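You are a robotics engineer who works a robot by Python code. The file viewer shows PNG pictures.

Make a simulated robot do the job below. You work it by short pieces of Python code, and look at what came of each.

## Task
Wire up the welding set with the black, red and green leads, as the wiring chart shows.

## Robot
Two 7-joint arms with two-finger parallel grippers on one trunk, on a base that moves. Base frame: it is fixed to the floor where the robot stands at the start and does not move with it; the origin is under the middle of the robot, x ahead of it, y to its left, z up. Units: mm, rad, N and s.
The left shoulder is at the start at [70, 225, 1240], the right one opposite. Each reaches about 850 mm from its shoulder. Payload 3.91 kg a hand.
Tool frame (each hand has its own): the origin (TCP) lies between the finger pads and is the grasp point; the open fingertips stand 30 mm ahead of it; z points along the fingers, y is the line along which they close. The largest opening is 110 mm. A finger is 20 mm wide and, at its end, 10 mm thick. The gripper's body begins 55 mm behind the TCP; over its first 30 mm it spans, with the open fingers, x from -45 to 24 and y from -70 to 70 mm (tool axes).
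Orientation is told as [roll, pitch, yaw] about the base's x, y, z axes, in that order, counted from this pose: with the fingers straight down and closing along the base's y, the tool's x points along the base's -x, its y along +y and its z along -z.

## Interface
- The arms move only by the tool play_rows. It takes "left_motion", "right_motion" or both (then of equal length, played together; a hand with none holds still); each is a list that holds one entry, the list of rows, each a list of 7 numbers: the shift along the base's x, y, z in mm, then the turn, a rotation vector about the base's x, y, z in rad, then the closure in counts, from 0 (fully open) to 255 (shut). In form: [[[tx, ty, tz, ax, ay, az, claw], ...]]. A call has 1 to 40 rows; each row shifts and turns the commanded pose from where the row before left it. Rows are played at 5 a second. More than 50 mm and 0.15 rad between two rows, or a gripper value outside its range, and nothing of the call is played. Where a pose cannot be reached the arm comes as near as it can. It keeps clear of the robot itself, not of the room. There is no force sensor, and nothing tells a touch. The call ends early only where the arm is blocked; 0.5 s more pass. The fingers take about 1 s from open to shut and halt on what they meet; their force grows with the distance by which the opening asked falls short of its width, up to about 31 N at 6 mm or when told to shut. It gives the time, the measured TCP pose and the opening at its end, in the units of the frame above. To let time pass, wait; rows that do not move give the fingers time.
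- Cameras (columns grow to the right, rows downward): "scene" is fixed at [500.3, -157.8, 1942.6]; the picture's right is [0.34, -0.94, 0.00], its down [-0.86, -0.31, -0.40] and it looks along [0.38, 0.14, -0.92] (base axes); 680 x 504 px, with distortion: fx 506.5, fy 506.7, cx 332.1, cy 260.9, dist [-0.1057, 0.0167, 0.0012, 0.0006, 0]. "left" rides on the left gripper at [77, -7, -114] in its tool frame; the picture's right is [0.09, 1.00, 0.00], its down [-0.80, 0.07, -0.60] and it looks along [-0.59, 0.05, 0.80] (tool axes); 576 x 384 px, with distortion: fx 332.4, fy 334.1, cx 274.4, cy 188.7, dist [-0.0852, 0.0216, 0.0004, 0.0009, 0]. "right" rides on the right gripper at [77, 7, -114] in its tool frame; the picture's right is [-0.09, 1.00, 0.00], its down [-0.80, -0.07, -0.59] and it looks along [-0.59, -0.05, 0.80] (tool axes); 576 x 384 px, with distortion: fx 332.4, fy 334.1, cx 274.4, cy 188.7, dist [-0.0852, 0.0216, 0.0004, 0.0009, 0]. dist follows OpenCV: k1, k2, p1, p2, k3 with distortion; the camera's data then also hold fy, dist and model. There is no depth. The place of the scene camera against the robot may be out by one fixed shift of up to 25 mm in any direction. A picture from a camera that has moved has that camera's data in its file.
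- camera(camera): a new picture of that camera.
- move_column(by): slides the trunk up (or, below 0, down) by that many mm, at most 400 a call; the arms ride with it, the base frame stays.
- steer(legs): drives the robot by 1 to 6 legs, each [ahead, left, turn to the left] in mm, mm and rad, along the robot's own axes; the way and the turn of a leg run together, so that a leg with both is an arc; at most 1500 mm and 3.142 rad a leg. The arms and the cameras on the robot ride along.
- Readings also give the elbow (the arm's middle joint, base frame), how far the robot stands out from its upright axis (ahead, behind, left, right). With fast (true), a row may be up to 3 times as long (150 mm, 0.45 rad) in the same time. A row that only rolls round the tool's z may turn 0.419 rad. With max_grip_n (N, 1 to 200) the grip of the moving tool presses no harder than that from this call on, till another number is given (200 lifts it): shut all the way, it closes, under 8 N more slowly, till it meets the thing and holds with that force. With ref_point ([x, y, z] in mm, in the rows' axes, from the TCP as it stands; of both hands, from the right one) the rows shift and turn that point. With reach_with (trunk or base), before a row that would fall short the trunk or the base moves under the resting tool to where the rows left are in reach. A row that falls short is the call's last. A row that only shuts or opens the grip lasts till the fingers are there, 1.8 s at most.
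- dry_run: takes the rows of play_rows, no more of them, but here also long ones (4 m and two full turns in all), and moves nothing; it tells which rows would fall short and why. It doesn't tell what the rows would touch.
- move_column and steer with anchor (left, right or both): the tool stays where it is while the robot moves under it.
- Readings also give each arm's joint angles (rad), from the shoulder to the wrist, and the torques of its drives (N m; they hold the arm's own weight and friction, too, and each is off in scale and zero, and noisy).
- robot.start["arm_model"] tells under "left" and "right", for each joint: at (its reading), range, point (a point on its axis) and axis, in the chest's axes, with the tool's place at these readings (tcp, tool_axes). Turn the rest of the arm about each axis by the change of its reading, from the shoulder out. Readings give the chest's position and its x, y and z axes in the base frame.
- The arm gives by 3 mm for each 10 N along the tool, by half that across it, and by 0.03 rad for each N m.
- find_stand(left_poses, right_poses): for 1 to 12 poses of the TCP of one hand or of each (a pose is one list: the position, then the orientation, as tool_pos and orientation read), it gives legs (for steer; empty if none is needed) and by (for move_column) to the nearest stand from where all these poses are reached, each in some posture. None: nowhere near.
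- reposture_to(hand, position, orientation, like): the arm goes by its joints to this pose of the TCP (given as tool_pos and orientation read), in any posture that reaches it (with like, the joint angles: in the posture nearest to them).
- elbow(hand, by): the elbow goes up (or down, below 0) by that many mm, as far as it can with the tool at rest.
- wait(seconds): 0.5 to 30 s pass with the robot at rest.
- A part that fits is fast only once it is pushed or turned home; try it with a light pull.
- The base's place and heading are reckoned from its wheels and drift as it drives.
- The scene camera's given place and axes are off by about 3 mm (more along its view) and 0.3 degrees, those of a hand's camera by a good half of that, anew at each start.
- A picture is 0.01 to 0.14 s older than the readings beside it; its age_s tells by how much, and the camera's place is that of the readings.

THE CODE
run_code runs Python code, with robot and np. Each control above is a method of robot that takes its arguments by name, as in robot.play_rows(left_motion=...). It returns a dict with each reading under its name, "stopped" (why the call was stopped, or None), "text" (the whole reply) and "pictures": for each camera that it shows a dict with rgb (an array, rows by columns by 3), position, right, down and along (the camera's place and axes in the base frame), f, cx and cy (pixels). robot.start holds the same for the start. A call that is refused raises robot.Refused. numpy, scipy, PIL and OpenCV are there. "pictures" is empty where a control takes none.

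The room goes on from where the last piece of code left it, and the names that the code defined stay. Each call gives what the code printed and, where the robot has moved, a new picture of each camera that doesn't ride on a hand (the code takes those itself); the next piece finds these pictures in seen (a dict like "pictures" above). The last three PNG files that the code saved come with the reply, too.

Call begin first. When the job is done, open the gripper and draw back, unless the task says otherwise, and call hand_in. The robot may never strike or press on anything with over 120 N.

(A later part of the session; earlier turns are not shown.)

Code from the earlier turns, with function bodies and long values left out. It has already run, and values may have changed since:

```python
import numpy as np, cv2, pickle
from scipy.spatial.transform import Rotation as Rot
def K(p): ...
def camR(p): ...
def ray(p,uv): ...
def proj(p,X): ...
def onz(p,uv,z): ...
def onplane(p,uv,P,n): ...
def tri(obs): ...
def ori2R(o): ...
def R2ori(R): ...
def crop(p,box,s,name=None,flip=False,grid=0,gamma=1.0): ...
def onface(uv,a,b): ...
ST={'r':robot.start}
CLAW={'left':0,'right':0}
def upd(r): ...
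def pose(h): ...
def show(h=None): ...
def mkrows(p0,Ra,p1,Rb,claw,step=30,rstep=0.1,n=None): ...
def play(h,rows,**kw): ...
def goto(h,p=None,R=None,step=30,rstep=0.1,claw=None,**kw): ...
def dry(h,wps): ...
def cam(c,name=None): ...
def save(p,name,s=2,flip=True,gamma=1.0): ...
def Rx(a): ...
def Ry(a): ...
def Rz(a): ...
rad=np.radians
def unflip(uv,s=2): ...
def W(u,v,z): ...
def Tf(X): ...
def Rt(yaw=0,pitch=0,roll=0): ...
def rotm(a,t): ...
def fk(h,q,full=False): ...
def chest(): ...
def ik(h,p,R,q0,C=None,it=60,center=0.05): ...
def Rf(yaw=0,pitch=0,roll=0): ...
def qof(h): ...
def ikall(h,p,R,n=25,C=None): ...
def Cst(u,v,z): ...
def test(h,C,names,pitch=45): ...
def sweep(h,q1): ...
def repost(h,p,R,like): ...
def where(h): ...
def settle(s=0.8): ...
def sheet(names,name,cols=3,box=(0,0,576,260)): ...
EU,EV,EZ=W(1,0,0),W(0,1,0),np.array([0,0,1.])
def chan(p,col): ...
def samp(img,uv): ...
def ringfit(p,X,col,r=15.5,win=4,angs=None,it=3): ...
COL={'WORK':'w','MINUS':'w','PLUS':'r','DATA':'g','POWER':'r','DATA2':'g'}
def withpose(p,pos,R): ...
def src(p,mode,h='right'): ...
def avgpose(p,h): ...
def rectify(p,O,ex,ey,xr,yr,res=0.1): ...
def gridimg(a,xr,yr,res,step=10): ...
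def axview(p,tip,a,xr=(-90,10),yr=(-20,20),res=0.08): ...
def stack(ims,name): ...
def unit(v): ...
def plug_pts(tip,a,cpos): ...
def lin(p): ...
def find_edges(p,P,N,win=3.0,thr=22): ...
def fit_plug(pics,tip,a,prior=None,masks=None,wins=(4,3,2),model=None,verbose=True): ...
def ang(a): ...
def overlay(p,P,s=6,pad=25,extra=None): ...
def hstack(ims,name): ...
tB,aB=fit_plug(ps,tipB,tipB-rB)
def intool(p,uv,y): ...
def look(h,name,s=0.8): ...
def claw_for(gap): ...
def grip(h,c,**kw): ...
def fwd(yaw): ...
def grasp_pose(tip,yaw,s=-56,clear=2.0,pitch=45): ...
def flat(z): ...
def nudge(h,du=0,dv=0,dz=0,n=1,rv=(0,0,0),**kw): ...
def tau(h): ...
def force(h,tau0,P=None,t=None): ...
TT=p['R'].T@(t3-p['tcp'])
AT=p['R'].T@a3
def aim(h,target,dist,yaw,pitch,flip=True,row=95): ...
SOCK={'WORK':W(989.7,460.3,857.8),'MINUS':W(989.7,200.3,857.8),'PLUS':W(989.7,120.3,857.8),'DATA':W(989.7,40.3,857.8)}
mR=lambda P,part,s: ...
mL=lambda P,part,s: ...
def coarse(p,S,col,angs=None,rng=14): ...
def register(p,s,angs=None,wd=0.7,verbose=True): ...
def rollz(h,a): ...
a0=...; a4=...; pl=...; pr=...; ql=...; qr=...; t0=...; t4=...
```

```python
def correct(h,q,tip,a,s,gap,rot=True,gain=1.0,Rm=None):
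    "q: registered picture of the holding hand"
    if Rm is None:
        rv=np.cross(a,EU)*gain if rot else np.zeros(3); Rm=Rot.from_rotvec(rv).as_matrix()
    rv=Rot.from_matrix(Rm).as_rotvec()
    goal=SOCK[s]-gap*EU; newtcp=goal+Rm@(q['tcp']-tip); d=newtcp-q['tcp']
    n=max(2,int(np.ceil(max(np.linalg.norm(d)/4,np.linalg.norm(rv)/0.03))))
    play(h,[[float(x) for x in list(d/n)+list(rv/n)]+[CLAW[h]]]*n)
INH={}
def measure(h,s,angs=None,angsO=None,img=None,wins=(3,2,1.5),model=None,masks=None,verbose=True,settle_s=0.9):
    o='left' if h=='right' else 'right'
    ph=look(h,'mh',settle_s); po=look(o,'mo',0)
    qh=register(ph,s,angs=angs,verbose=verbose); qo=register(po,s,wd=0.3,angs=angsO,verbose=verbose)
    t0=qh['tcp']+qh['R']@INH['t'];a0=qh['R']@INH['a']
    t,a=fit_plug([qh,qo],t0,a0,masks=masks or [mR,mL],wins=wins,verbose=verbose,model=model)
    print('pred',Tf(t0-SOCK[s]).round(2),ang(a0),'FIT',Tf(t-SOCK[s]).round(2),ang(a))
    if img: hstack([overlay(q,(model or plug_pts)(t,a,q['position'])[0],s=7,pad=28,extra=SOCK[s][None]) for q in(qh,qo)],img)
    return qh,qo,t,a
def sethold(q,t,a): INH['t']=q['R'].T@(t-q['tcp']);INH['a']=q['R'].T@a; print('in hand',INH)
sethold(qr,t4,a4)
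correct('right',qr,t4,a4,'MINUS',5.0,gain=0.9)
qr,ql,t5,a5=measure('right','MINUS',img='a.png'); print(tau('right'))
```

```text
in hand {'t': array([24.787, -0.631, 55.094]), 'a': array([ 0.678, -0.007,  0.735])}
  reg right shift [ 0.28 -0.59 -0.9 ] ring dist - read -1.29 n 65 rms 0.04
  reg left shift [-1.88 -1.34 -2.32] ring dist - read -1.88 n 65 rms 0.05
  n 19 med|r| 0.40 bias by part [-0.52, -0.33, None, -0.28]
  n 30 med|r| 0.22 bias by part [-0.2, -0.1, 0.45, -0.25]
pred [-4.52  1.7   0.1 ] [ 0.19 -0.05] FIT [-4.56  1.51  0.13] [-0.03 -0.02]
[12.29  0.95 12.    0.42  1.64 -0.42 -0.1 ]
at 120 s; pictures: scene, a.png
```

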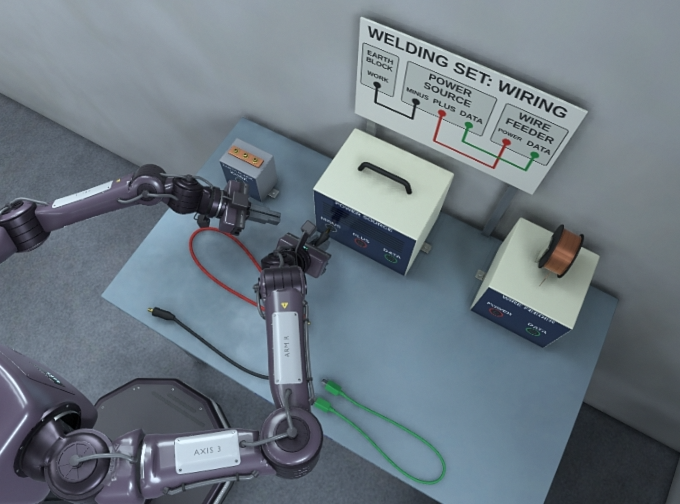

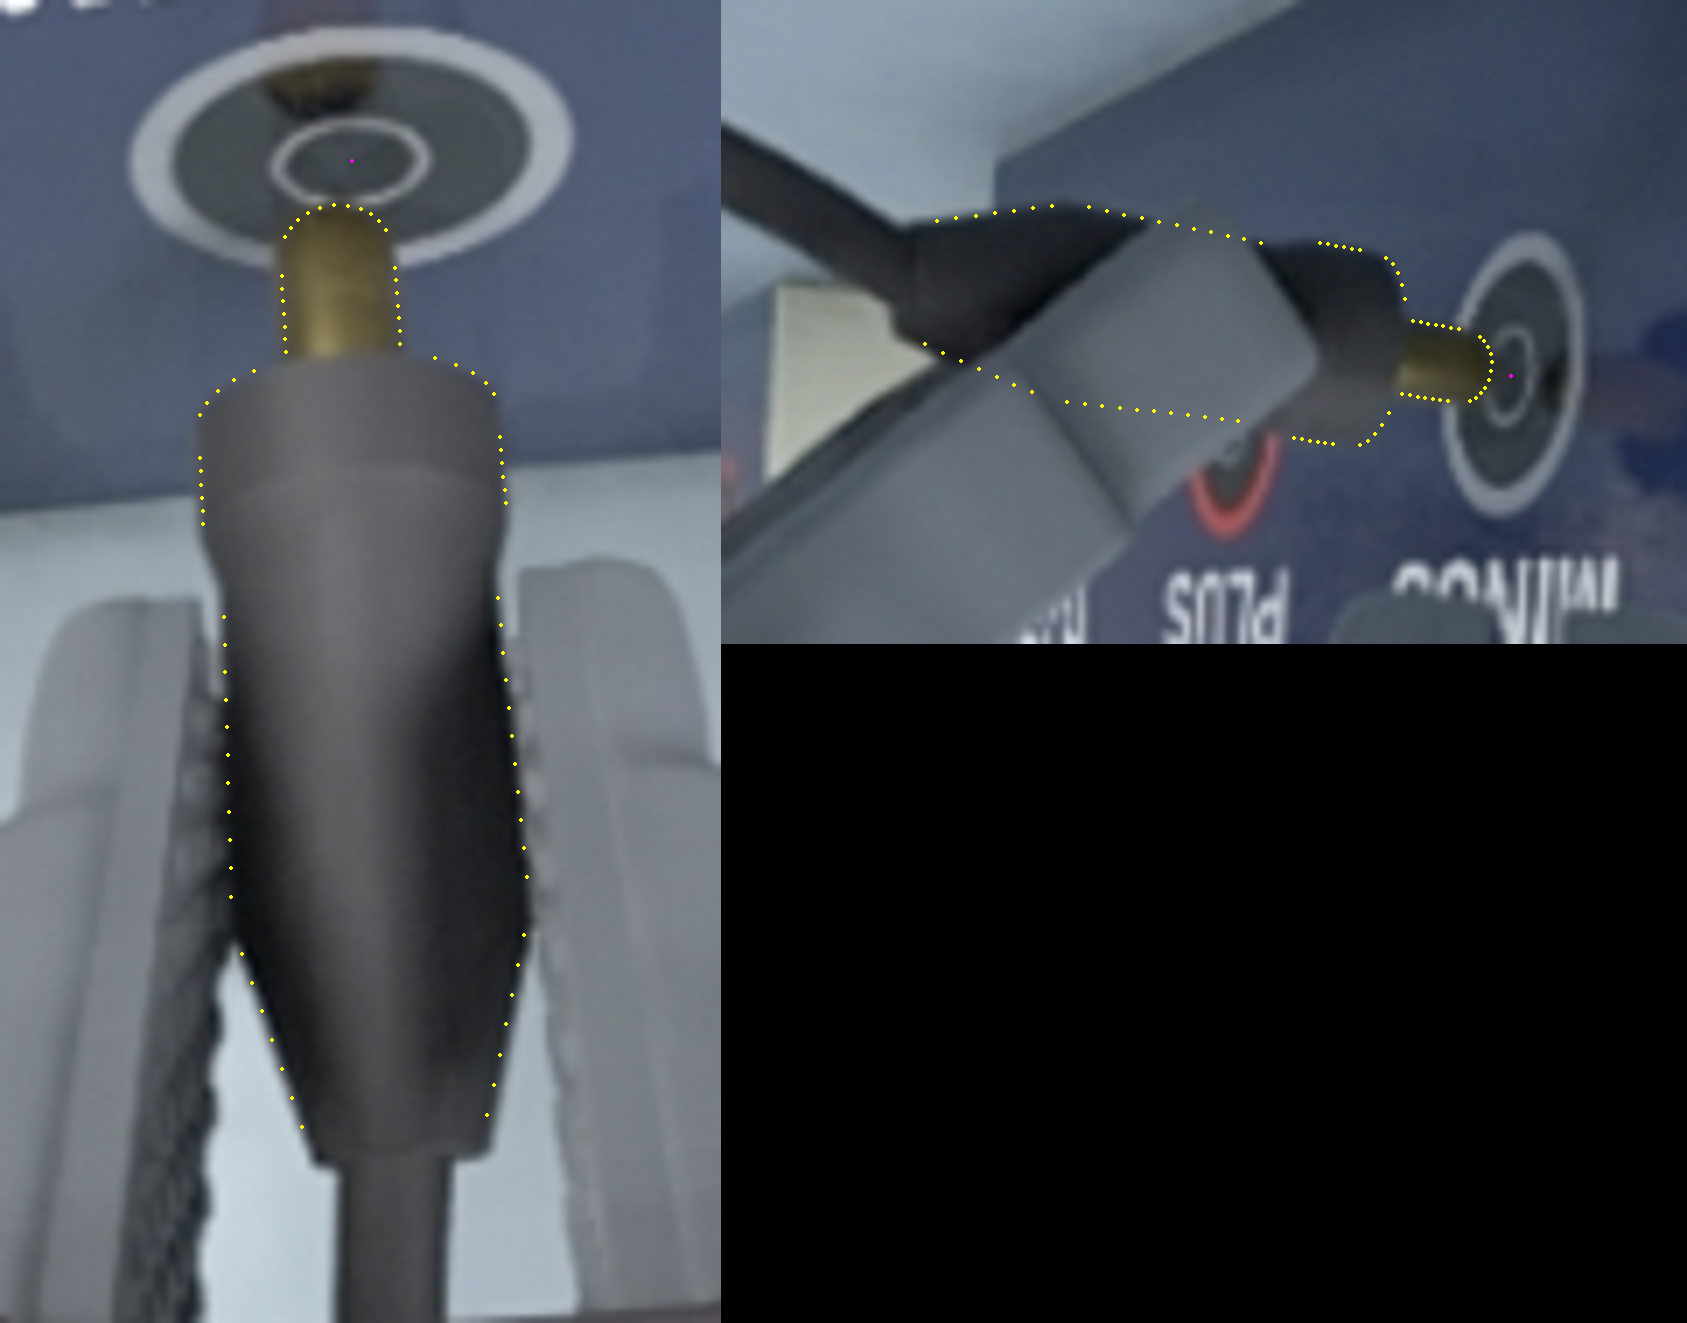

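```python
correct('right',qr,t5,a5,'MINUS',2.0,rot=False)
qr,ql,t5,a5=measure('right','MINUS',img='a.png'); print(tau('right'),where('right'))
```

```text
reg right shift [-0.48 -0.85 -0.94] ring dist - read -0.77 n 64 rms 0.04
  reg left shift [-1.9  -1.3  -2.22] ring dist - read -1.69 n 64 rms 0.05
  n 22 med|r| 0.47 bias by part [-0.47, -0.49, None, -0.03]
  n 35 med|r| 0.14 bias by part [-0.08, -0.14, 0.31, -0.12]
pred [-1.79 -0.39  0.19] [ 0.21 -0.11] FIT [-2.1 -0.5  0.6] [0.15 0.13]
[12.43  0.83 12.    0.53  1.64 -0.4  -0.12] (array([932.2, 200.1, 878.8]), array([-0.21, 47.21,  0.  ]))
at 121 s; pictures: scene, a.png
```

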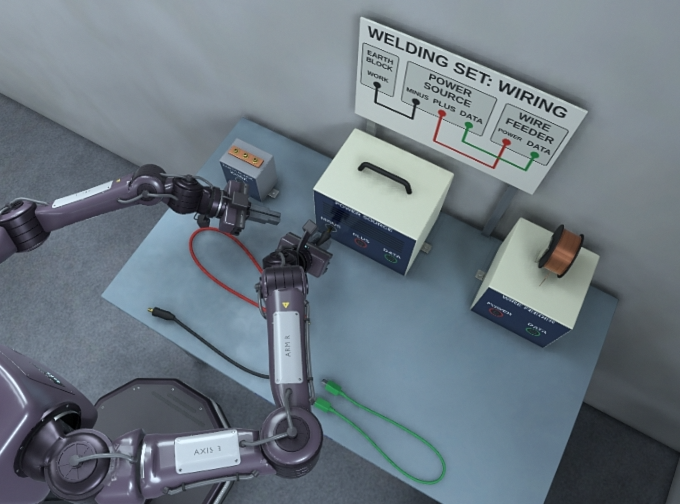

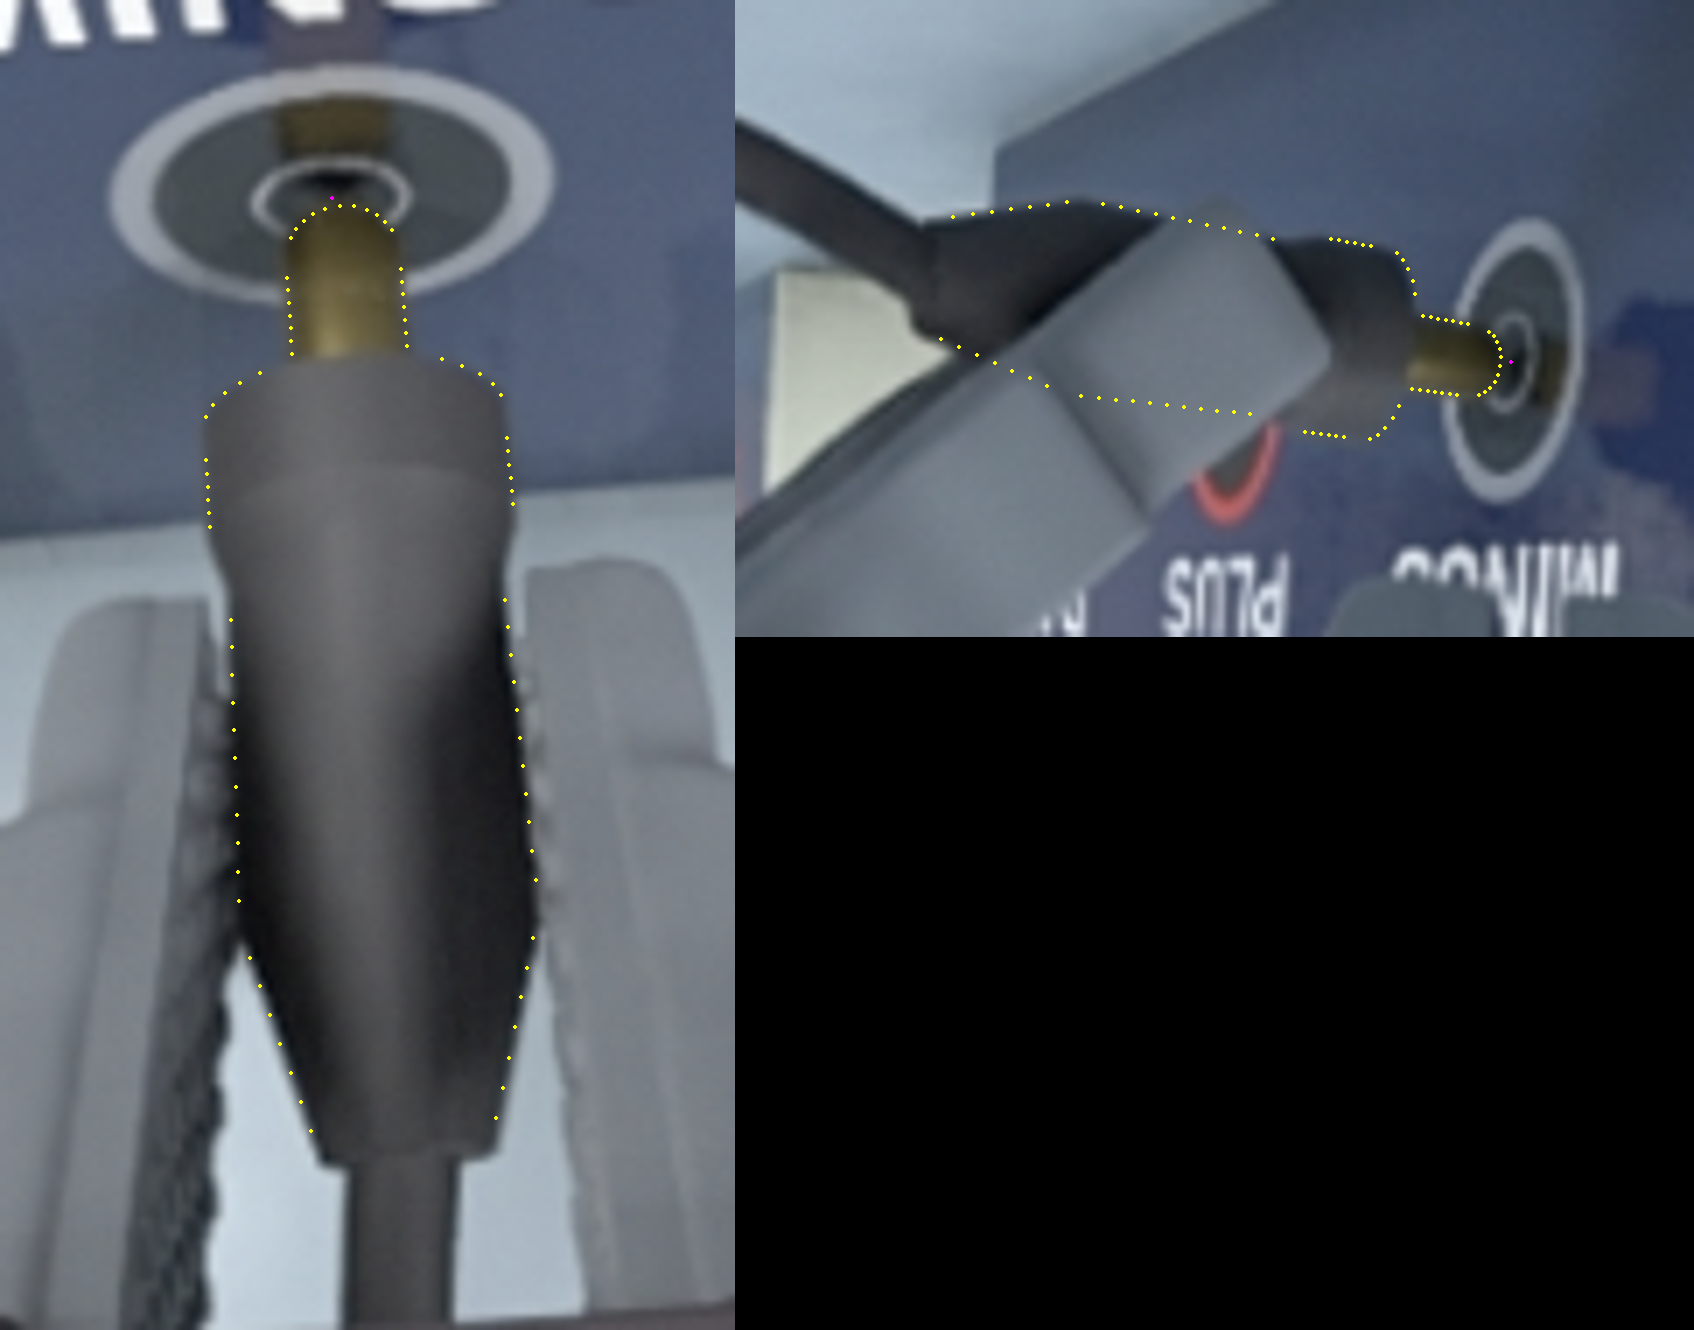

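```python
UP=np.arange(-15,196,4.)
def status(h,s,tau0,angs=UP):
    p=look(h,'st',0.6); q=register(p,s,angs=angs,verbose=False,wd=0.7)
    t=q['tcp']+q['R']@INH['t']; F=force(h,tau0,t)
    print('tip',Tf(t-SOCK[s]).round(2),'ang',ang(q['R']@INH['a']),'F',F,'tcp',Tf(p['tcp']).round(1),'gap',ST['r'][h+'_finger_gap'])
    return Tf(t-SOCK[s]),F,q
tau0=tau('right')
nudge('right',3,0.4,-0.3,n=2); e,F,q=status('right','MINUS',tau0)
for i in range(3):
    if np.linalg.norm(F)>12: break
    nudge('right',3,0,0,n=2); e,F,q=status('right','MINUS',tau0)
pl=look('left','mo',0)
def pair(h,s,name='a.png'):
    o='left' if h=='right' else 'right'; ph=look(h,'mh',0); po=look(o,'mo',0); ims=[]
    u=proj(ph,SOCK[s])[0]; ims.append(crop(ph,(u[0]-55,u[1]-35,u[0]+55,u[1]+115),6,gamma=0.75))
    u=proj(po,SOCK[s]-25*EU)[0]; ims.append(crop(po,(u[0]-75,u[1]-50,u[0]+75,u[1]+50),7,gamma=0.75,flip=camR(po)[2,1]>0))
    hstack(ims,name)
pair('right','MINUS')
```

```text
tip [ 1.25 -0.07  0.51] ang [ 0.16 -0.09] F [ 0.4 -0.1 -0.5] tcp [934.7 200.3 878.5] gap 20.1
tip [ 3.3   0.41 -0.14] ang [ 0.05 -0.1 ] F [-2.3 -1.3  0.5] tcp [936.1 201.  878.1] gap 20.1
tip [ 5.49  0.13 -0.14] ang [ 0.08 -0.11] F [-5.  -1.5  1.1] tcp [937.6 200.8 877.3] gap 20.1
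tip [ 9.12  0.15 -0.25] ang [-0.01 -0.1 ] F [-4.  -1.6  0.6] tcp [941.1 201.1 877. ] gap 20.1
at 126 s; pictures: scene, a.png
```

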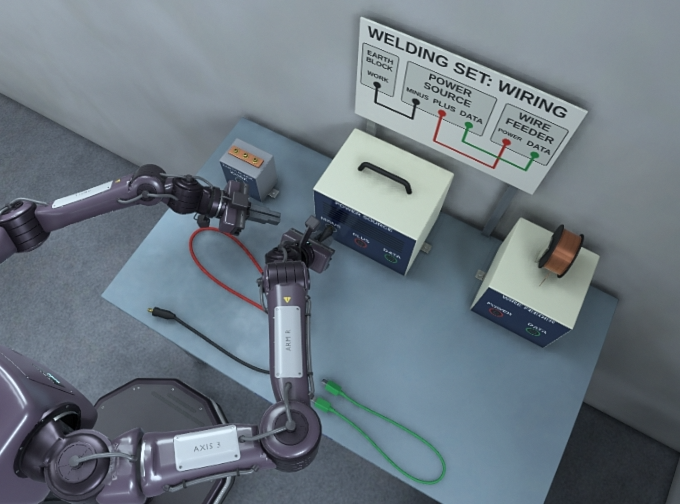

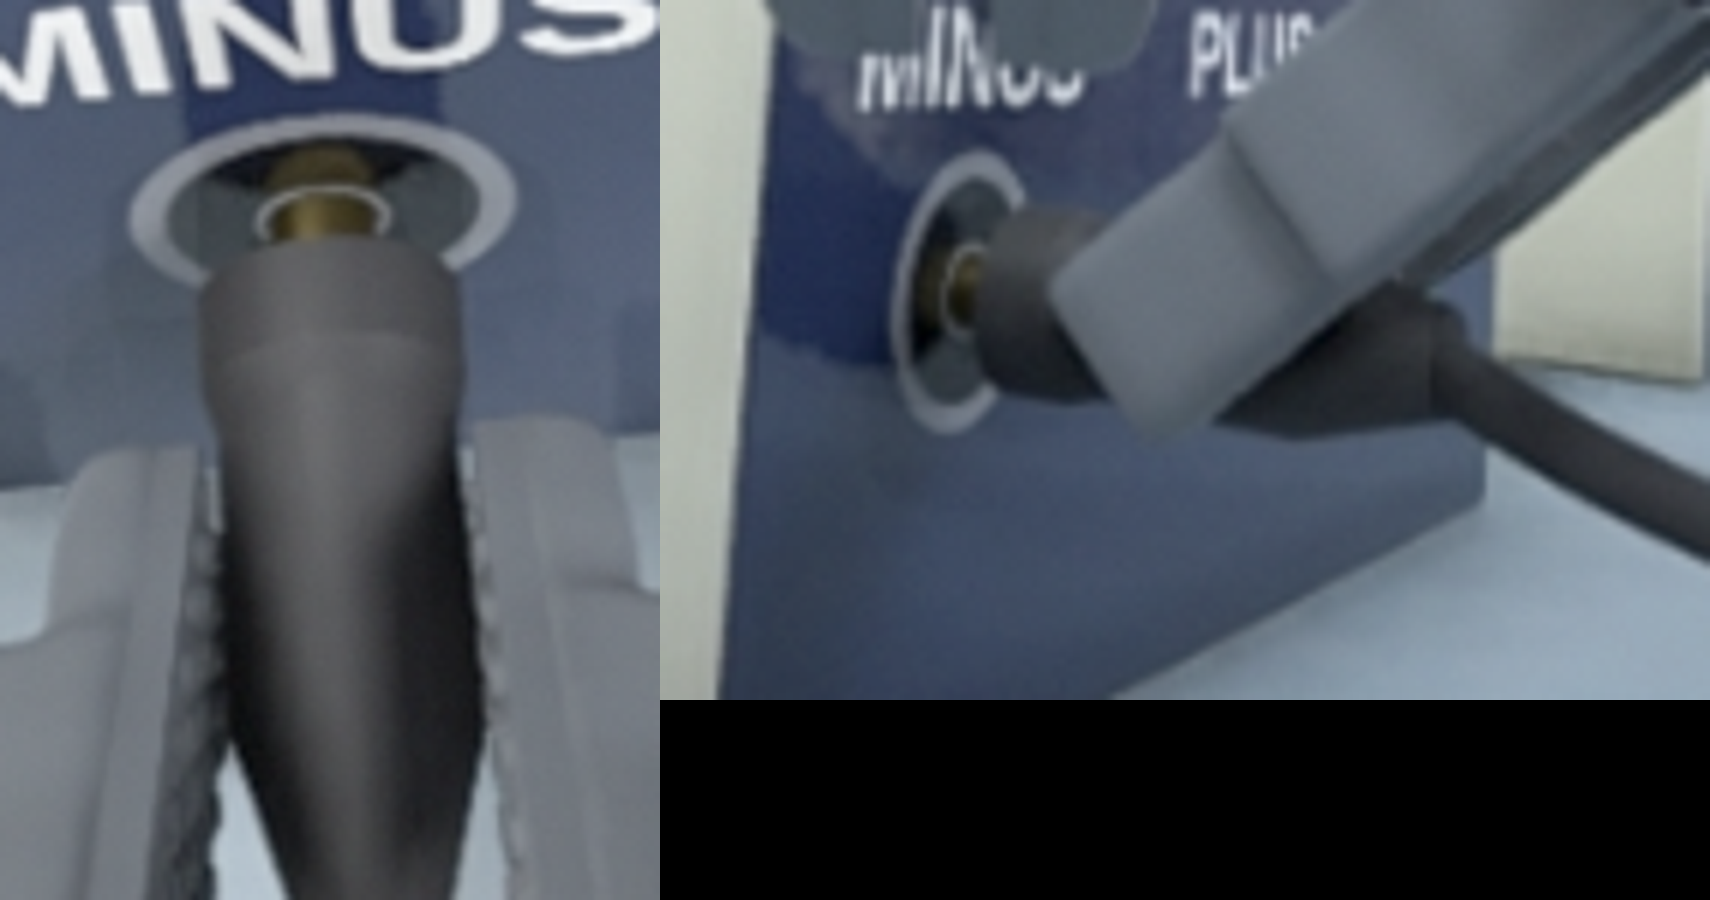

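```python
for i in range(8):
    nudge('right',2,0,0,n=2); e,F,q=status('right','MINUS',tau0)
    if np.linalg.norm(F)>17: break
pair('right','MINUS')
```

```text
tip [ 9.98  0.13 -0.16] ang [ 0.03 -0.11] F [-6.1 -1.4  1.2] tcp [942.8 201.3 877.8] gap 20.1
tip [10.89  0.13 -0.19] ang [ 0.11 -0.32] F [-11.1  -0.8   2.4] tcp [943.7 200.6 877.7] gap 20.1
tip [11.39  0.14 -0.22] ang [ 0.09 -0.53] F [-13.6  -1.2   1.9] tcp [944.1 200.7 878.1] gap 20.1
tip [12.34  0.14 -0.35] ang [ 0.12 -0.62] F [-18.2  -1.2   2.9] tcp [945.1 200.7 878.1] gap 20.1
at 131 s; pictures: scene, a.png
```

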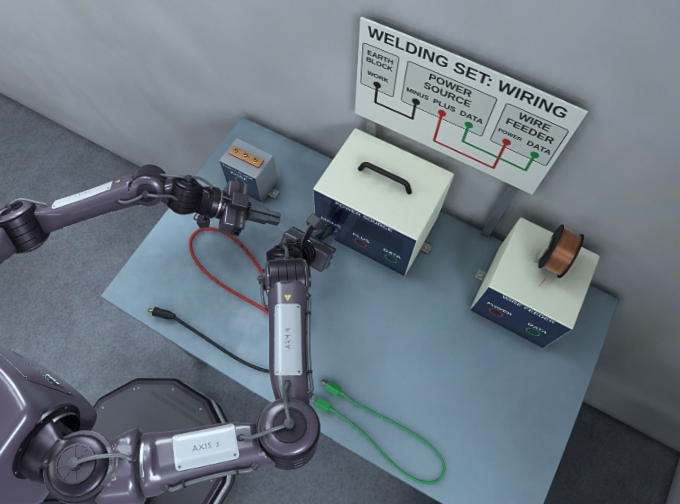

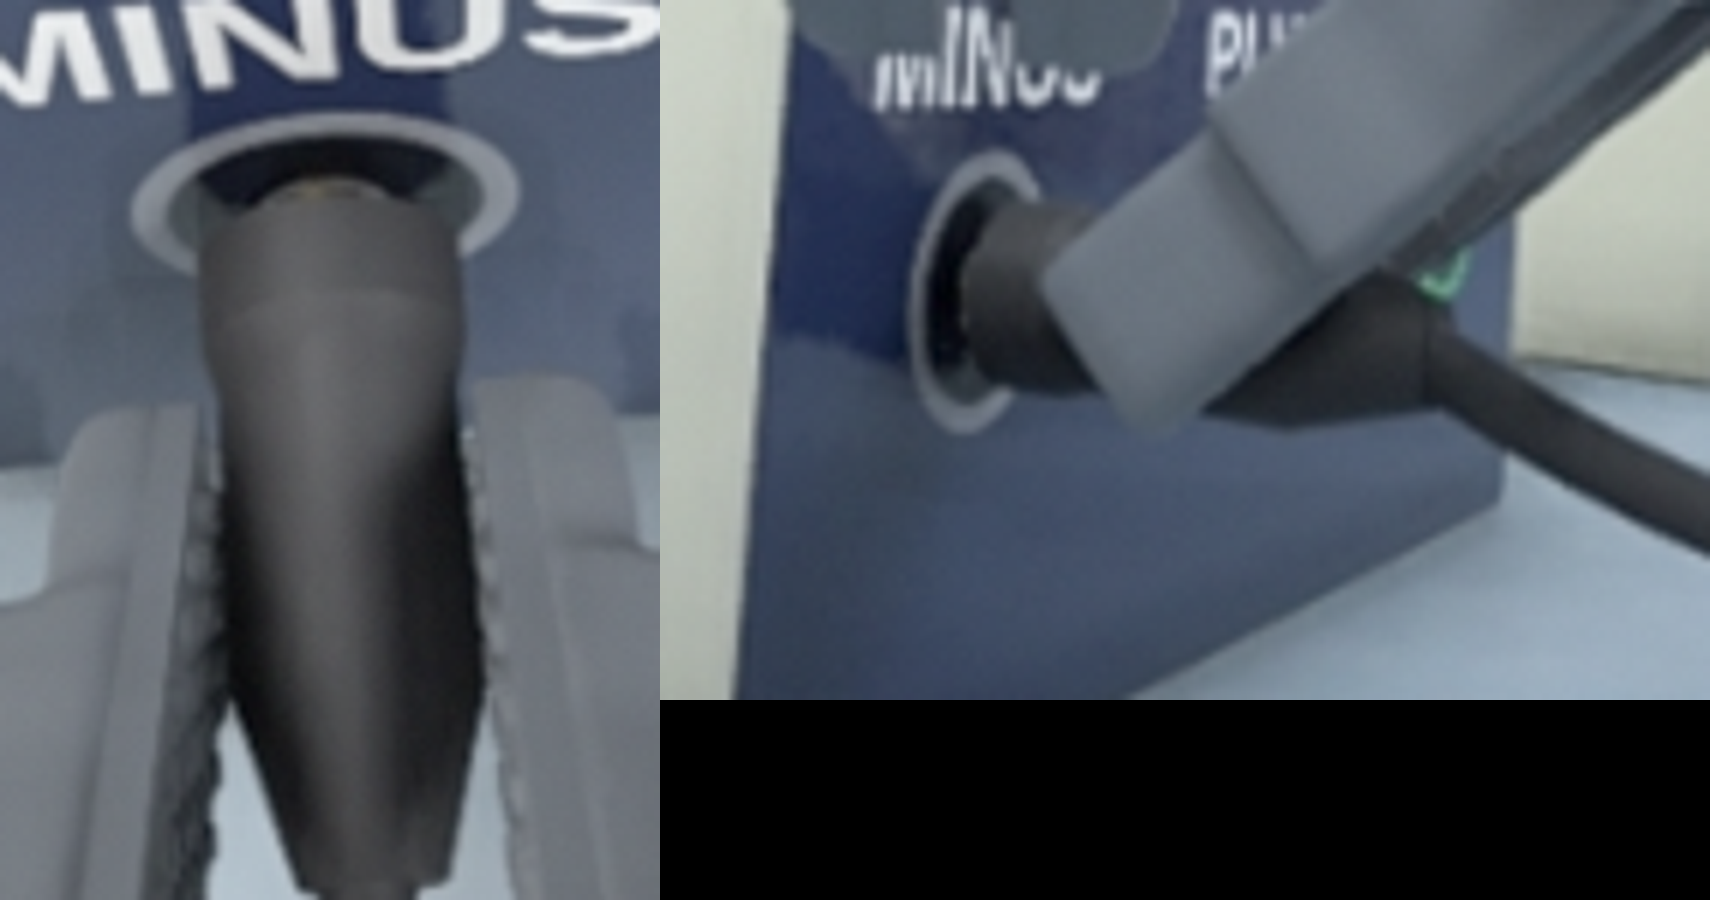

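```python
for i in range(6):
    nudge('right',1.5,0,0,n=2); e,F,q=status('right','MINUS',tau0)
    if np.linalg.norm(F)>30 or e[0]>15.3: break
pair('right','MINUS')
```

```text
tip [15.1   0.21 -0.05] ang [ 0.09 -0.36] F [-12.5  -1.7   2.2] tcp [947.8 201.1 877.8] gap 20.1
tip [15.66  0.24 -0.16] ang [ 0.24 -0.6 ] F [-14.6  -1.    2. ] tcp [949.  201.3 878.3] gap 19.6
at 134 s; pictures: scene, a.png
```

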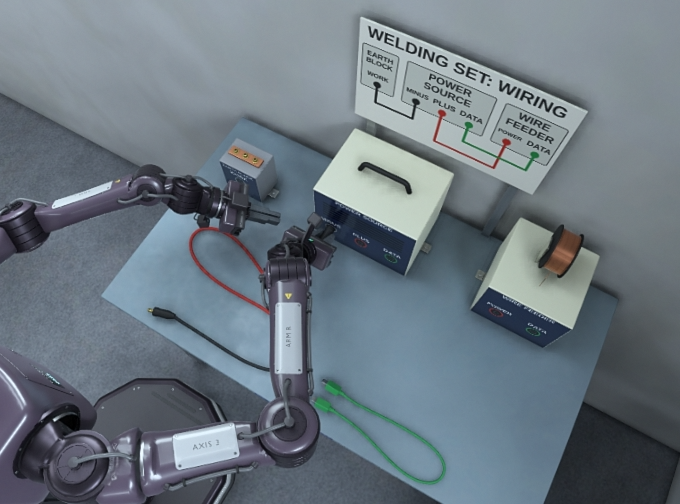

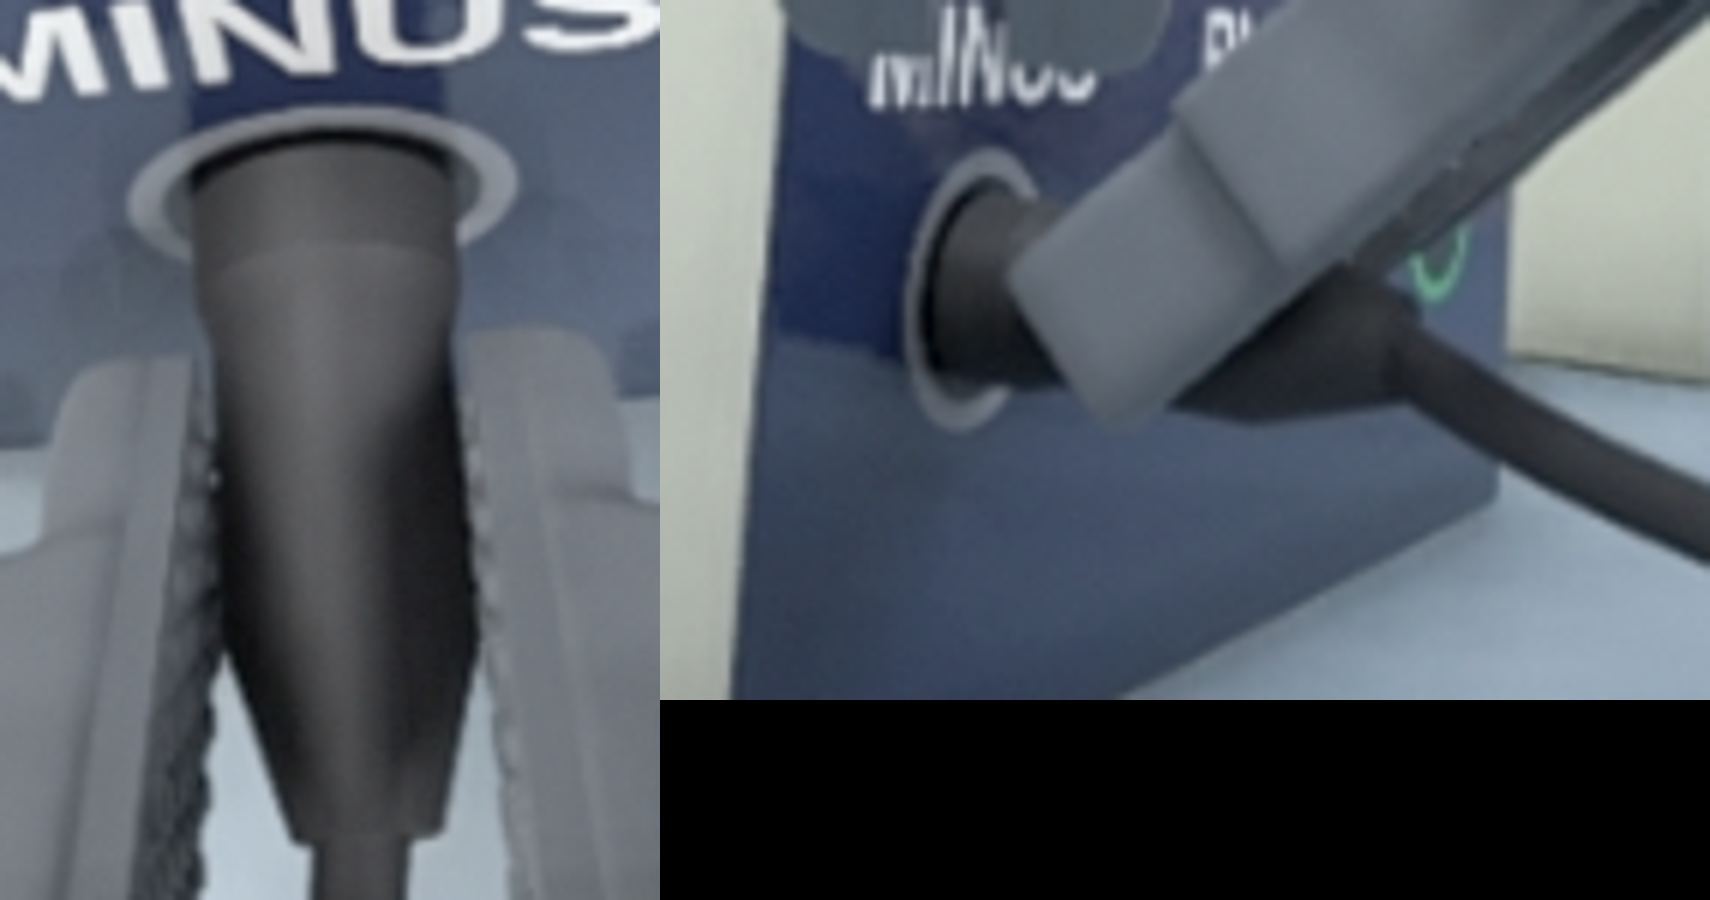

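```python
for i in range(3):
    nudge('right',1.2,0,0,n=2); e,F,q=status('right','MINUS',tau0)
    if np.linalg.norm(F)>23: break
pair('right','MINUS','a.png')
print('back')
for i in range(8):
    nudge('right',-3 if F[0]<-6 else -1,0,0,n=2); e,F,q=status('right','MINUS',tau0)
    if F[0]>5: break
pair('right','MINUS','b.png')
```

```text
tip [16.44  0.26 -0.22] ang [ 0.22 -0.59] F [-16.5  -1.4   2.2] tcp [949.4 201.  877.9] gap 19.6
tip [16.46  0.29 -0.23] ang [ 0.32 -0.61] F [-20.5  -0.5   3.1] tcp [949.4 201.  878. ] gap 19.6
tip [16.45  0.29 -0.23] ang [ 0.23 -0.6 ] F [-22.4  -0.9   4.5] tcp [949.4 201.1 877.9] gap 19.6
back
tip [16.47  0.3  -0.2 ] ang [ 0.19 -0.46] F [-16.6  -1.1   3.2] tcp [949.  201.5 877.9] gap 19.6
tip [16.5   0.31 -0.23] ang [ 0.18 -0.36] F [-6.5 -0.7 -0.1] tcp [949.  201.7 877.5] gap 19.6
tip [16.46  0.34 -0.06] ang [ 0.3  -0.02] F [ 1.7  1.2 -0.9] tcp [948.9 201.  877.7] gap 19.6
tip [16.6   0.35 -0.29] ang [0.32 0.15] F [ 4.8  1.2 -0.9] tcp [949.6 201.5 877.2] gap 19.6
tip [16.57  0.36 -0.27] ang [0.32 0.19] F [10.9  1.2 -3.4] tcp [949.6 201.5 877.1] gap 19.6
at 143 s; pictures: scene, a.png, b.png
```

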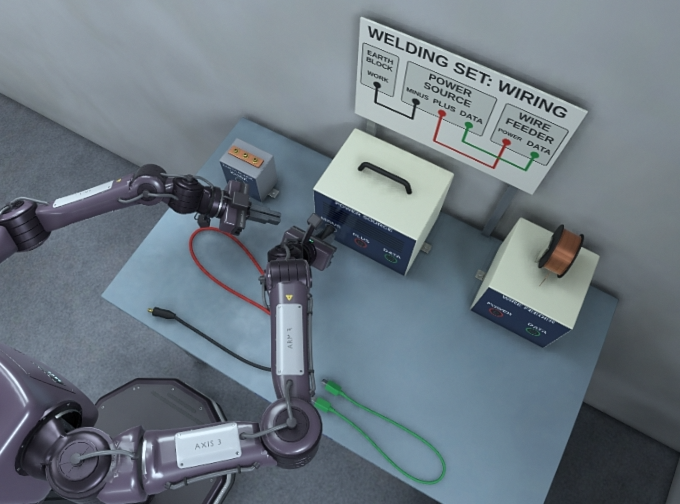

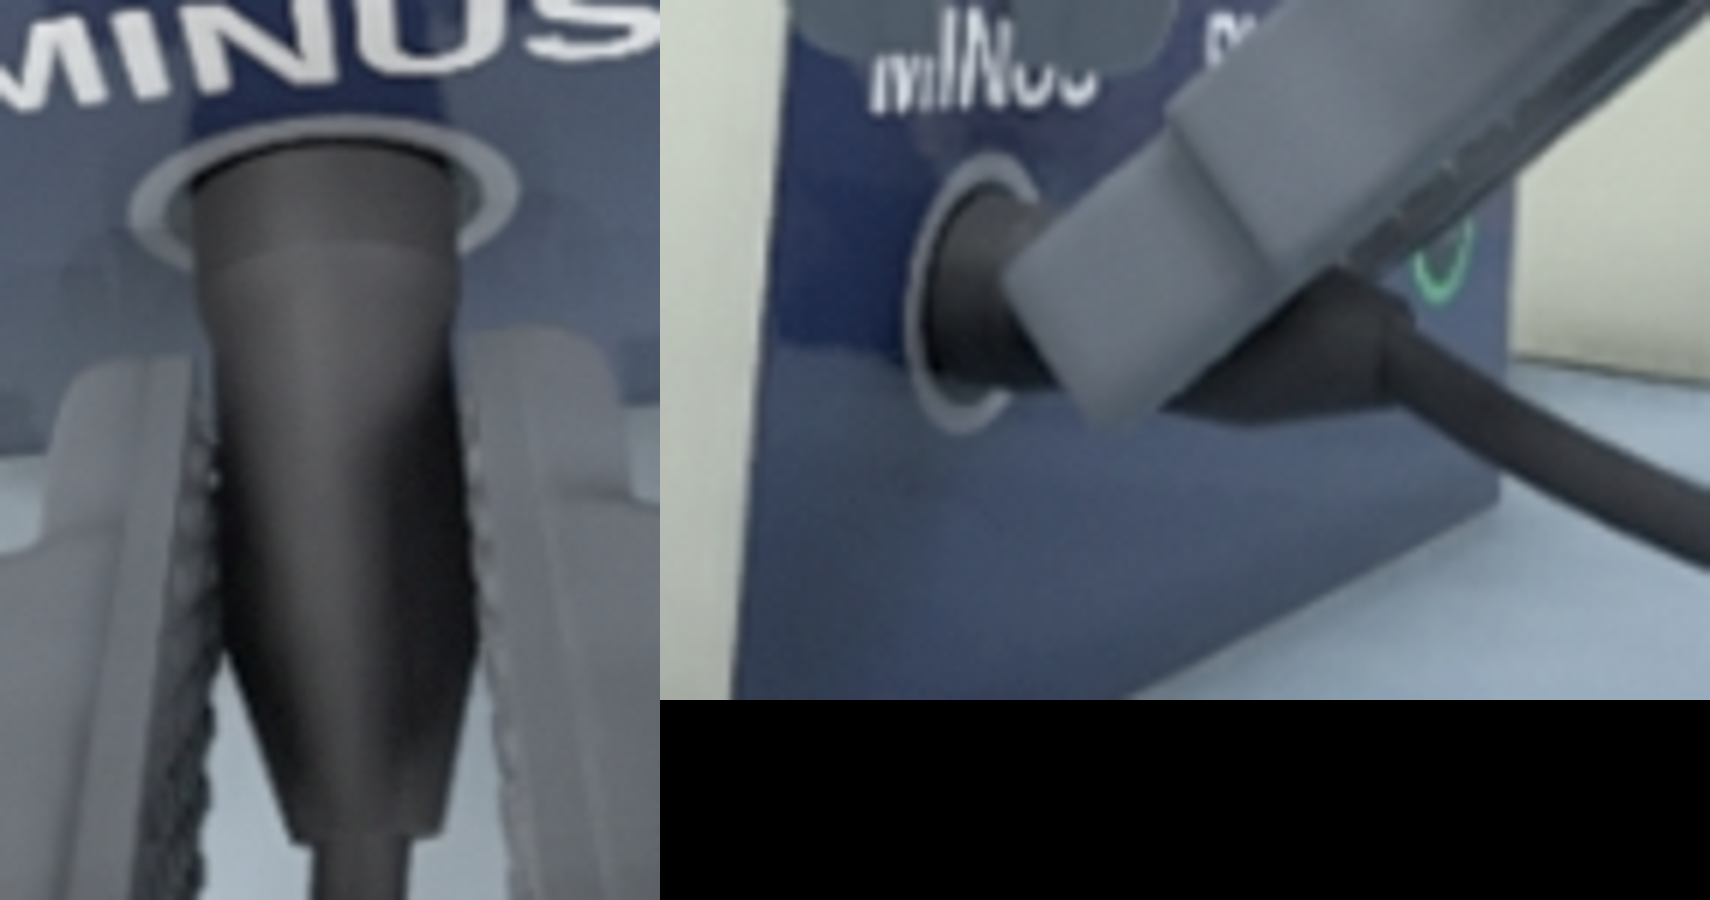

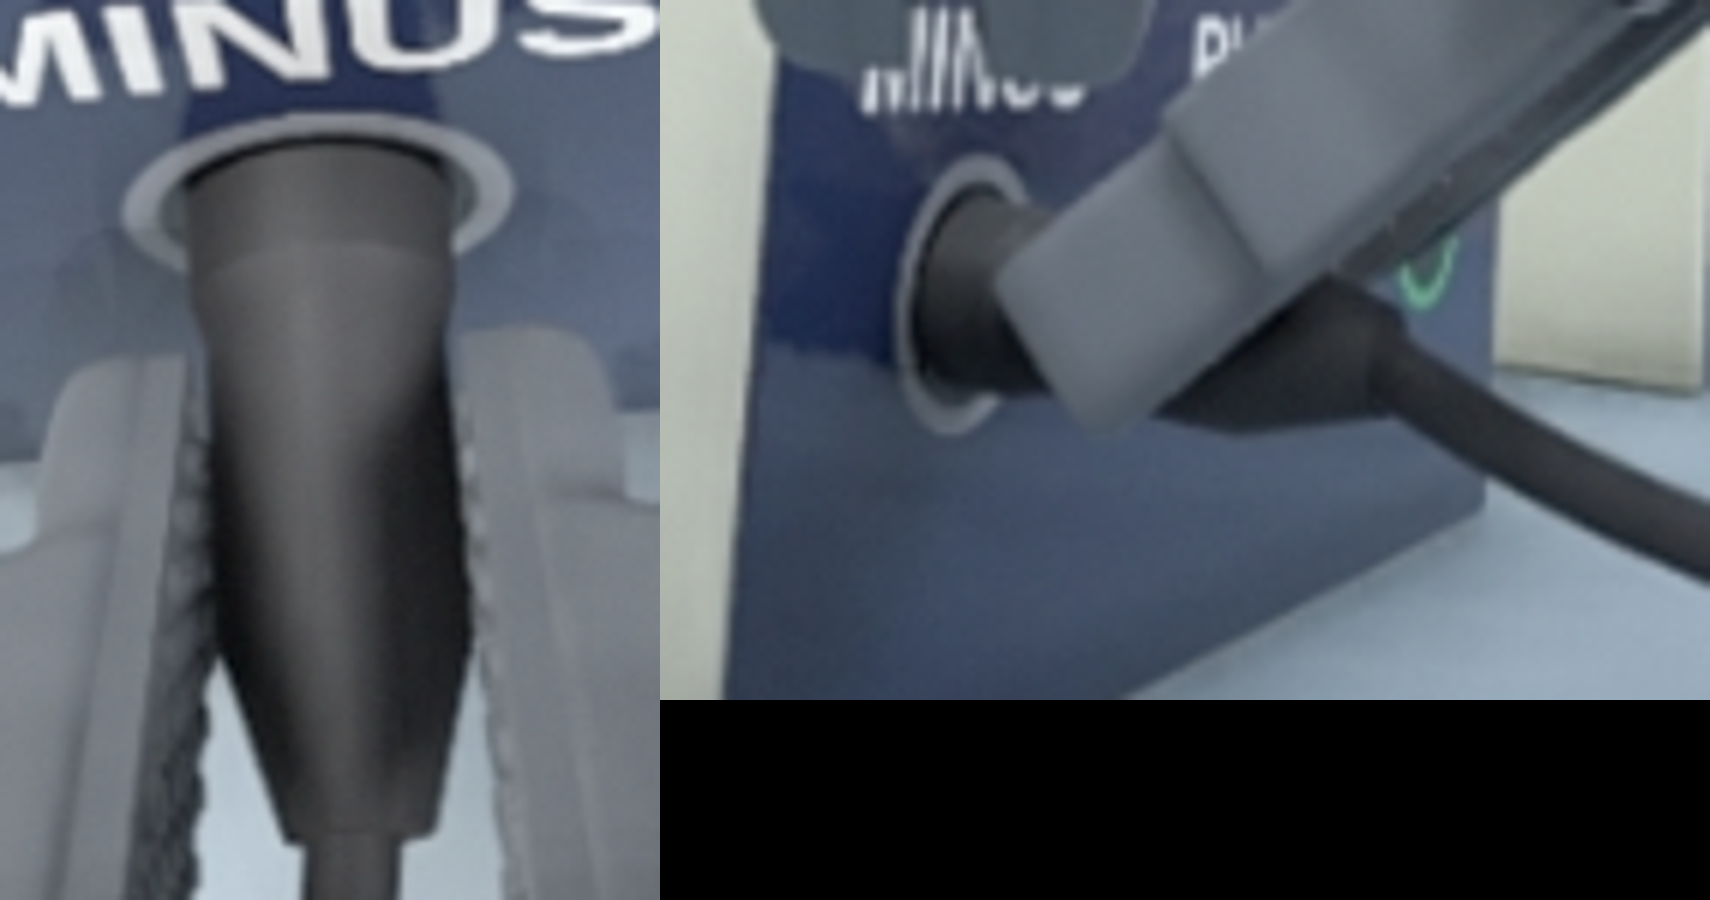

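```python
nudge('right',3,0,0,n=2); e,F,q=status('right','MINUS',tau0)
grip('right',claw_for(40))
nudge('right',-25,0,35,n=5)
p=look('right','d0'); pl=look('left','d1',0); save(pl,'a.png')
nudge('right',-50,0,50,n=4)
wp=[(W(860,400,950),Rt(-62,60)),(W(790,640,980),Rt(-62,55))]
t=dry('left',wp);print(t)
if 'short' not in t:
    for a,b in wp: goto('left',a,b)
goto('right',W(780,300,960),Rf(30,40))
p=look('right','d2'); save(p,'b.png',flip=False)
```

```text
tip [16.55  0.32 -0.29] ang [0.14 0.01] F [ 2.5 -0.3 -1.6] tcp [949.2 201.7 877.1] gap 19.6
gap 39.7
every row is in reach
at 157 s; pictures: scene, a.png, b.png
```

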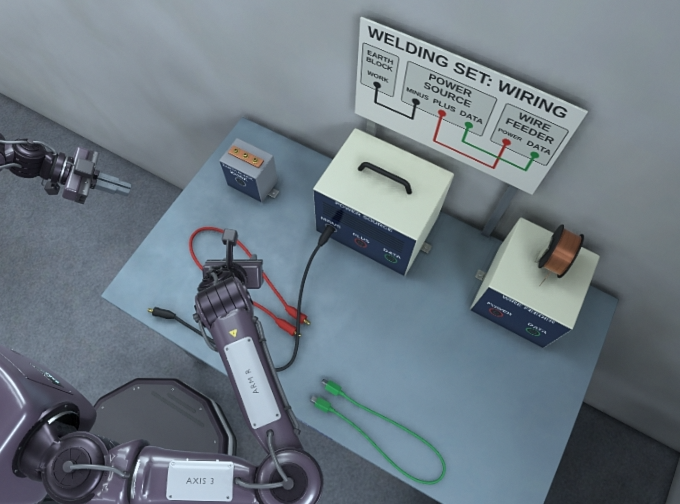

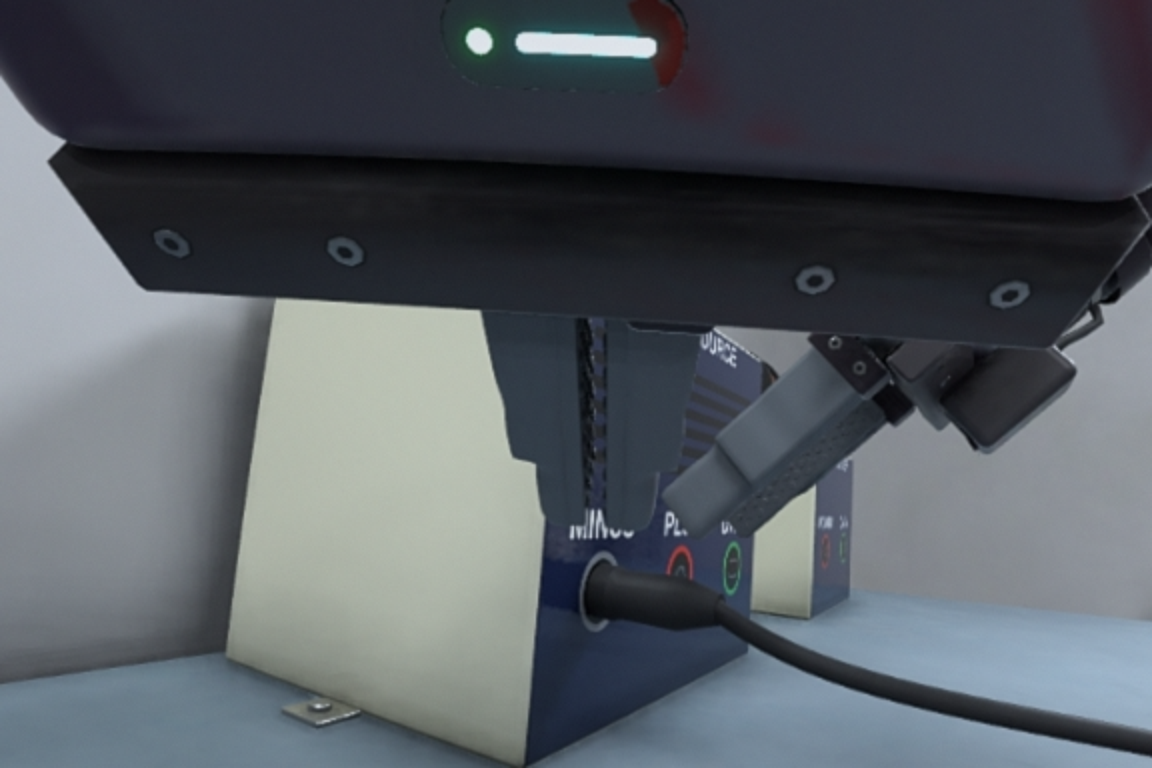

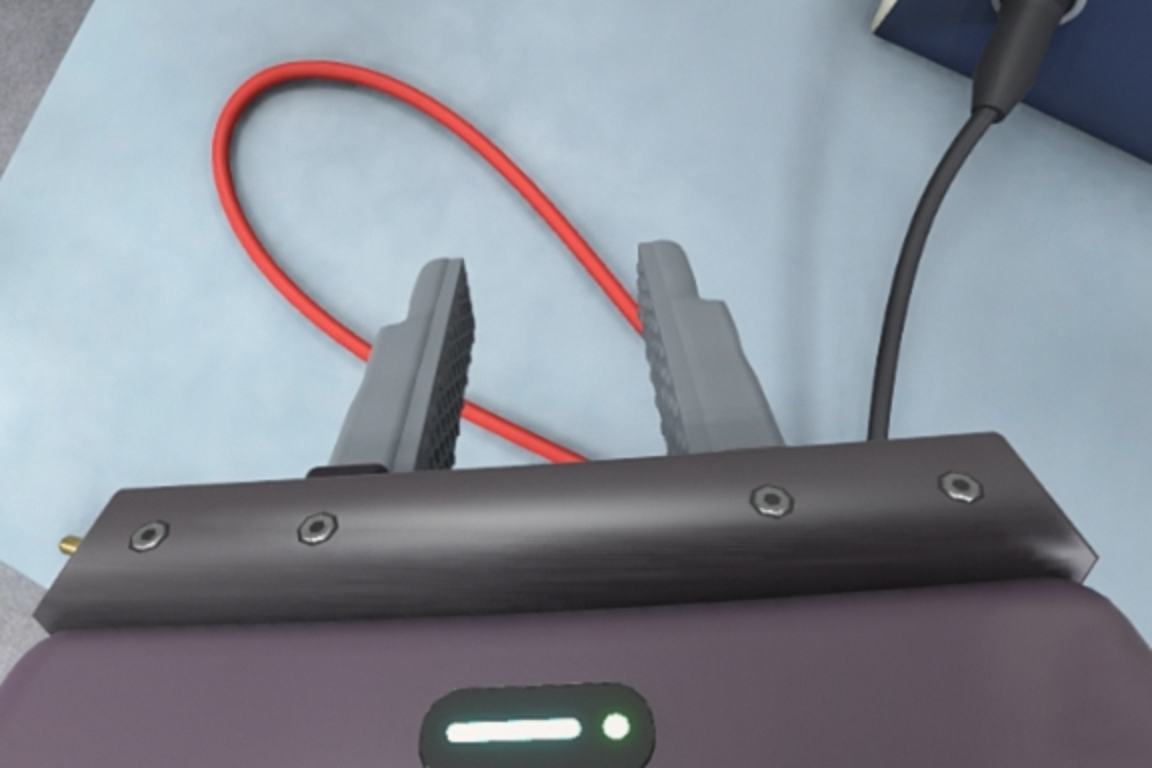

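```python
def flat(z=810.3,pit=-2.0): return lambda t,a: np.array([(t[2]-z)/0.2,(a[2]-np.sin(rad(pit)))/0.005])
def grasp_pose(tip,yaw,s=-56,z=829.8,pitch=45):
    P=tip+s*fwd(yaw); P[2]=z; return P,Rf(yaw,pitch)
G,RG=grasp_pose(tB,97)
goto('right',W(680,400,920),Rf(75,45)); grip('right',claw_for(34))
goto('right',G+[0,0,32],RG); p=look('right','h0'); print(where('right'),Tf(G))
t_,a_=fit_plug([p],tB,aB,prior=flat(),masks=[lambda P,part,s:s>-50],wins=(7,4,2)); print(Tf(t_),ang(a_))
save(p,'a.png',flip=False); overlay(p,plug_pts(t_,a_,p['position'])[0]).save('b.png')
```

```text
gap 34.2
goto err right [3.009 1.682 0.3  ] [ 0.001 -0.002 -0.001]
(array([626.9, 425.8, 862.3]), array([97.1 , 45.03, -0.16])) [623.807 423.662 829.8  ]
  n 66 med|r| 0.22 bias by part [-0.13, -0.24, 0.68, -0.72]
[612.771 479.211 810.327] [106.56  -1.96]
at 162 s; pictures: scene, a.png, b.png
```

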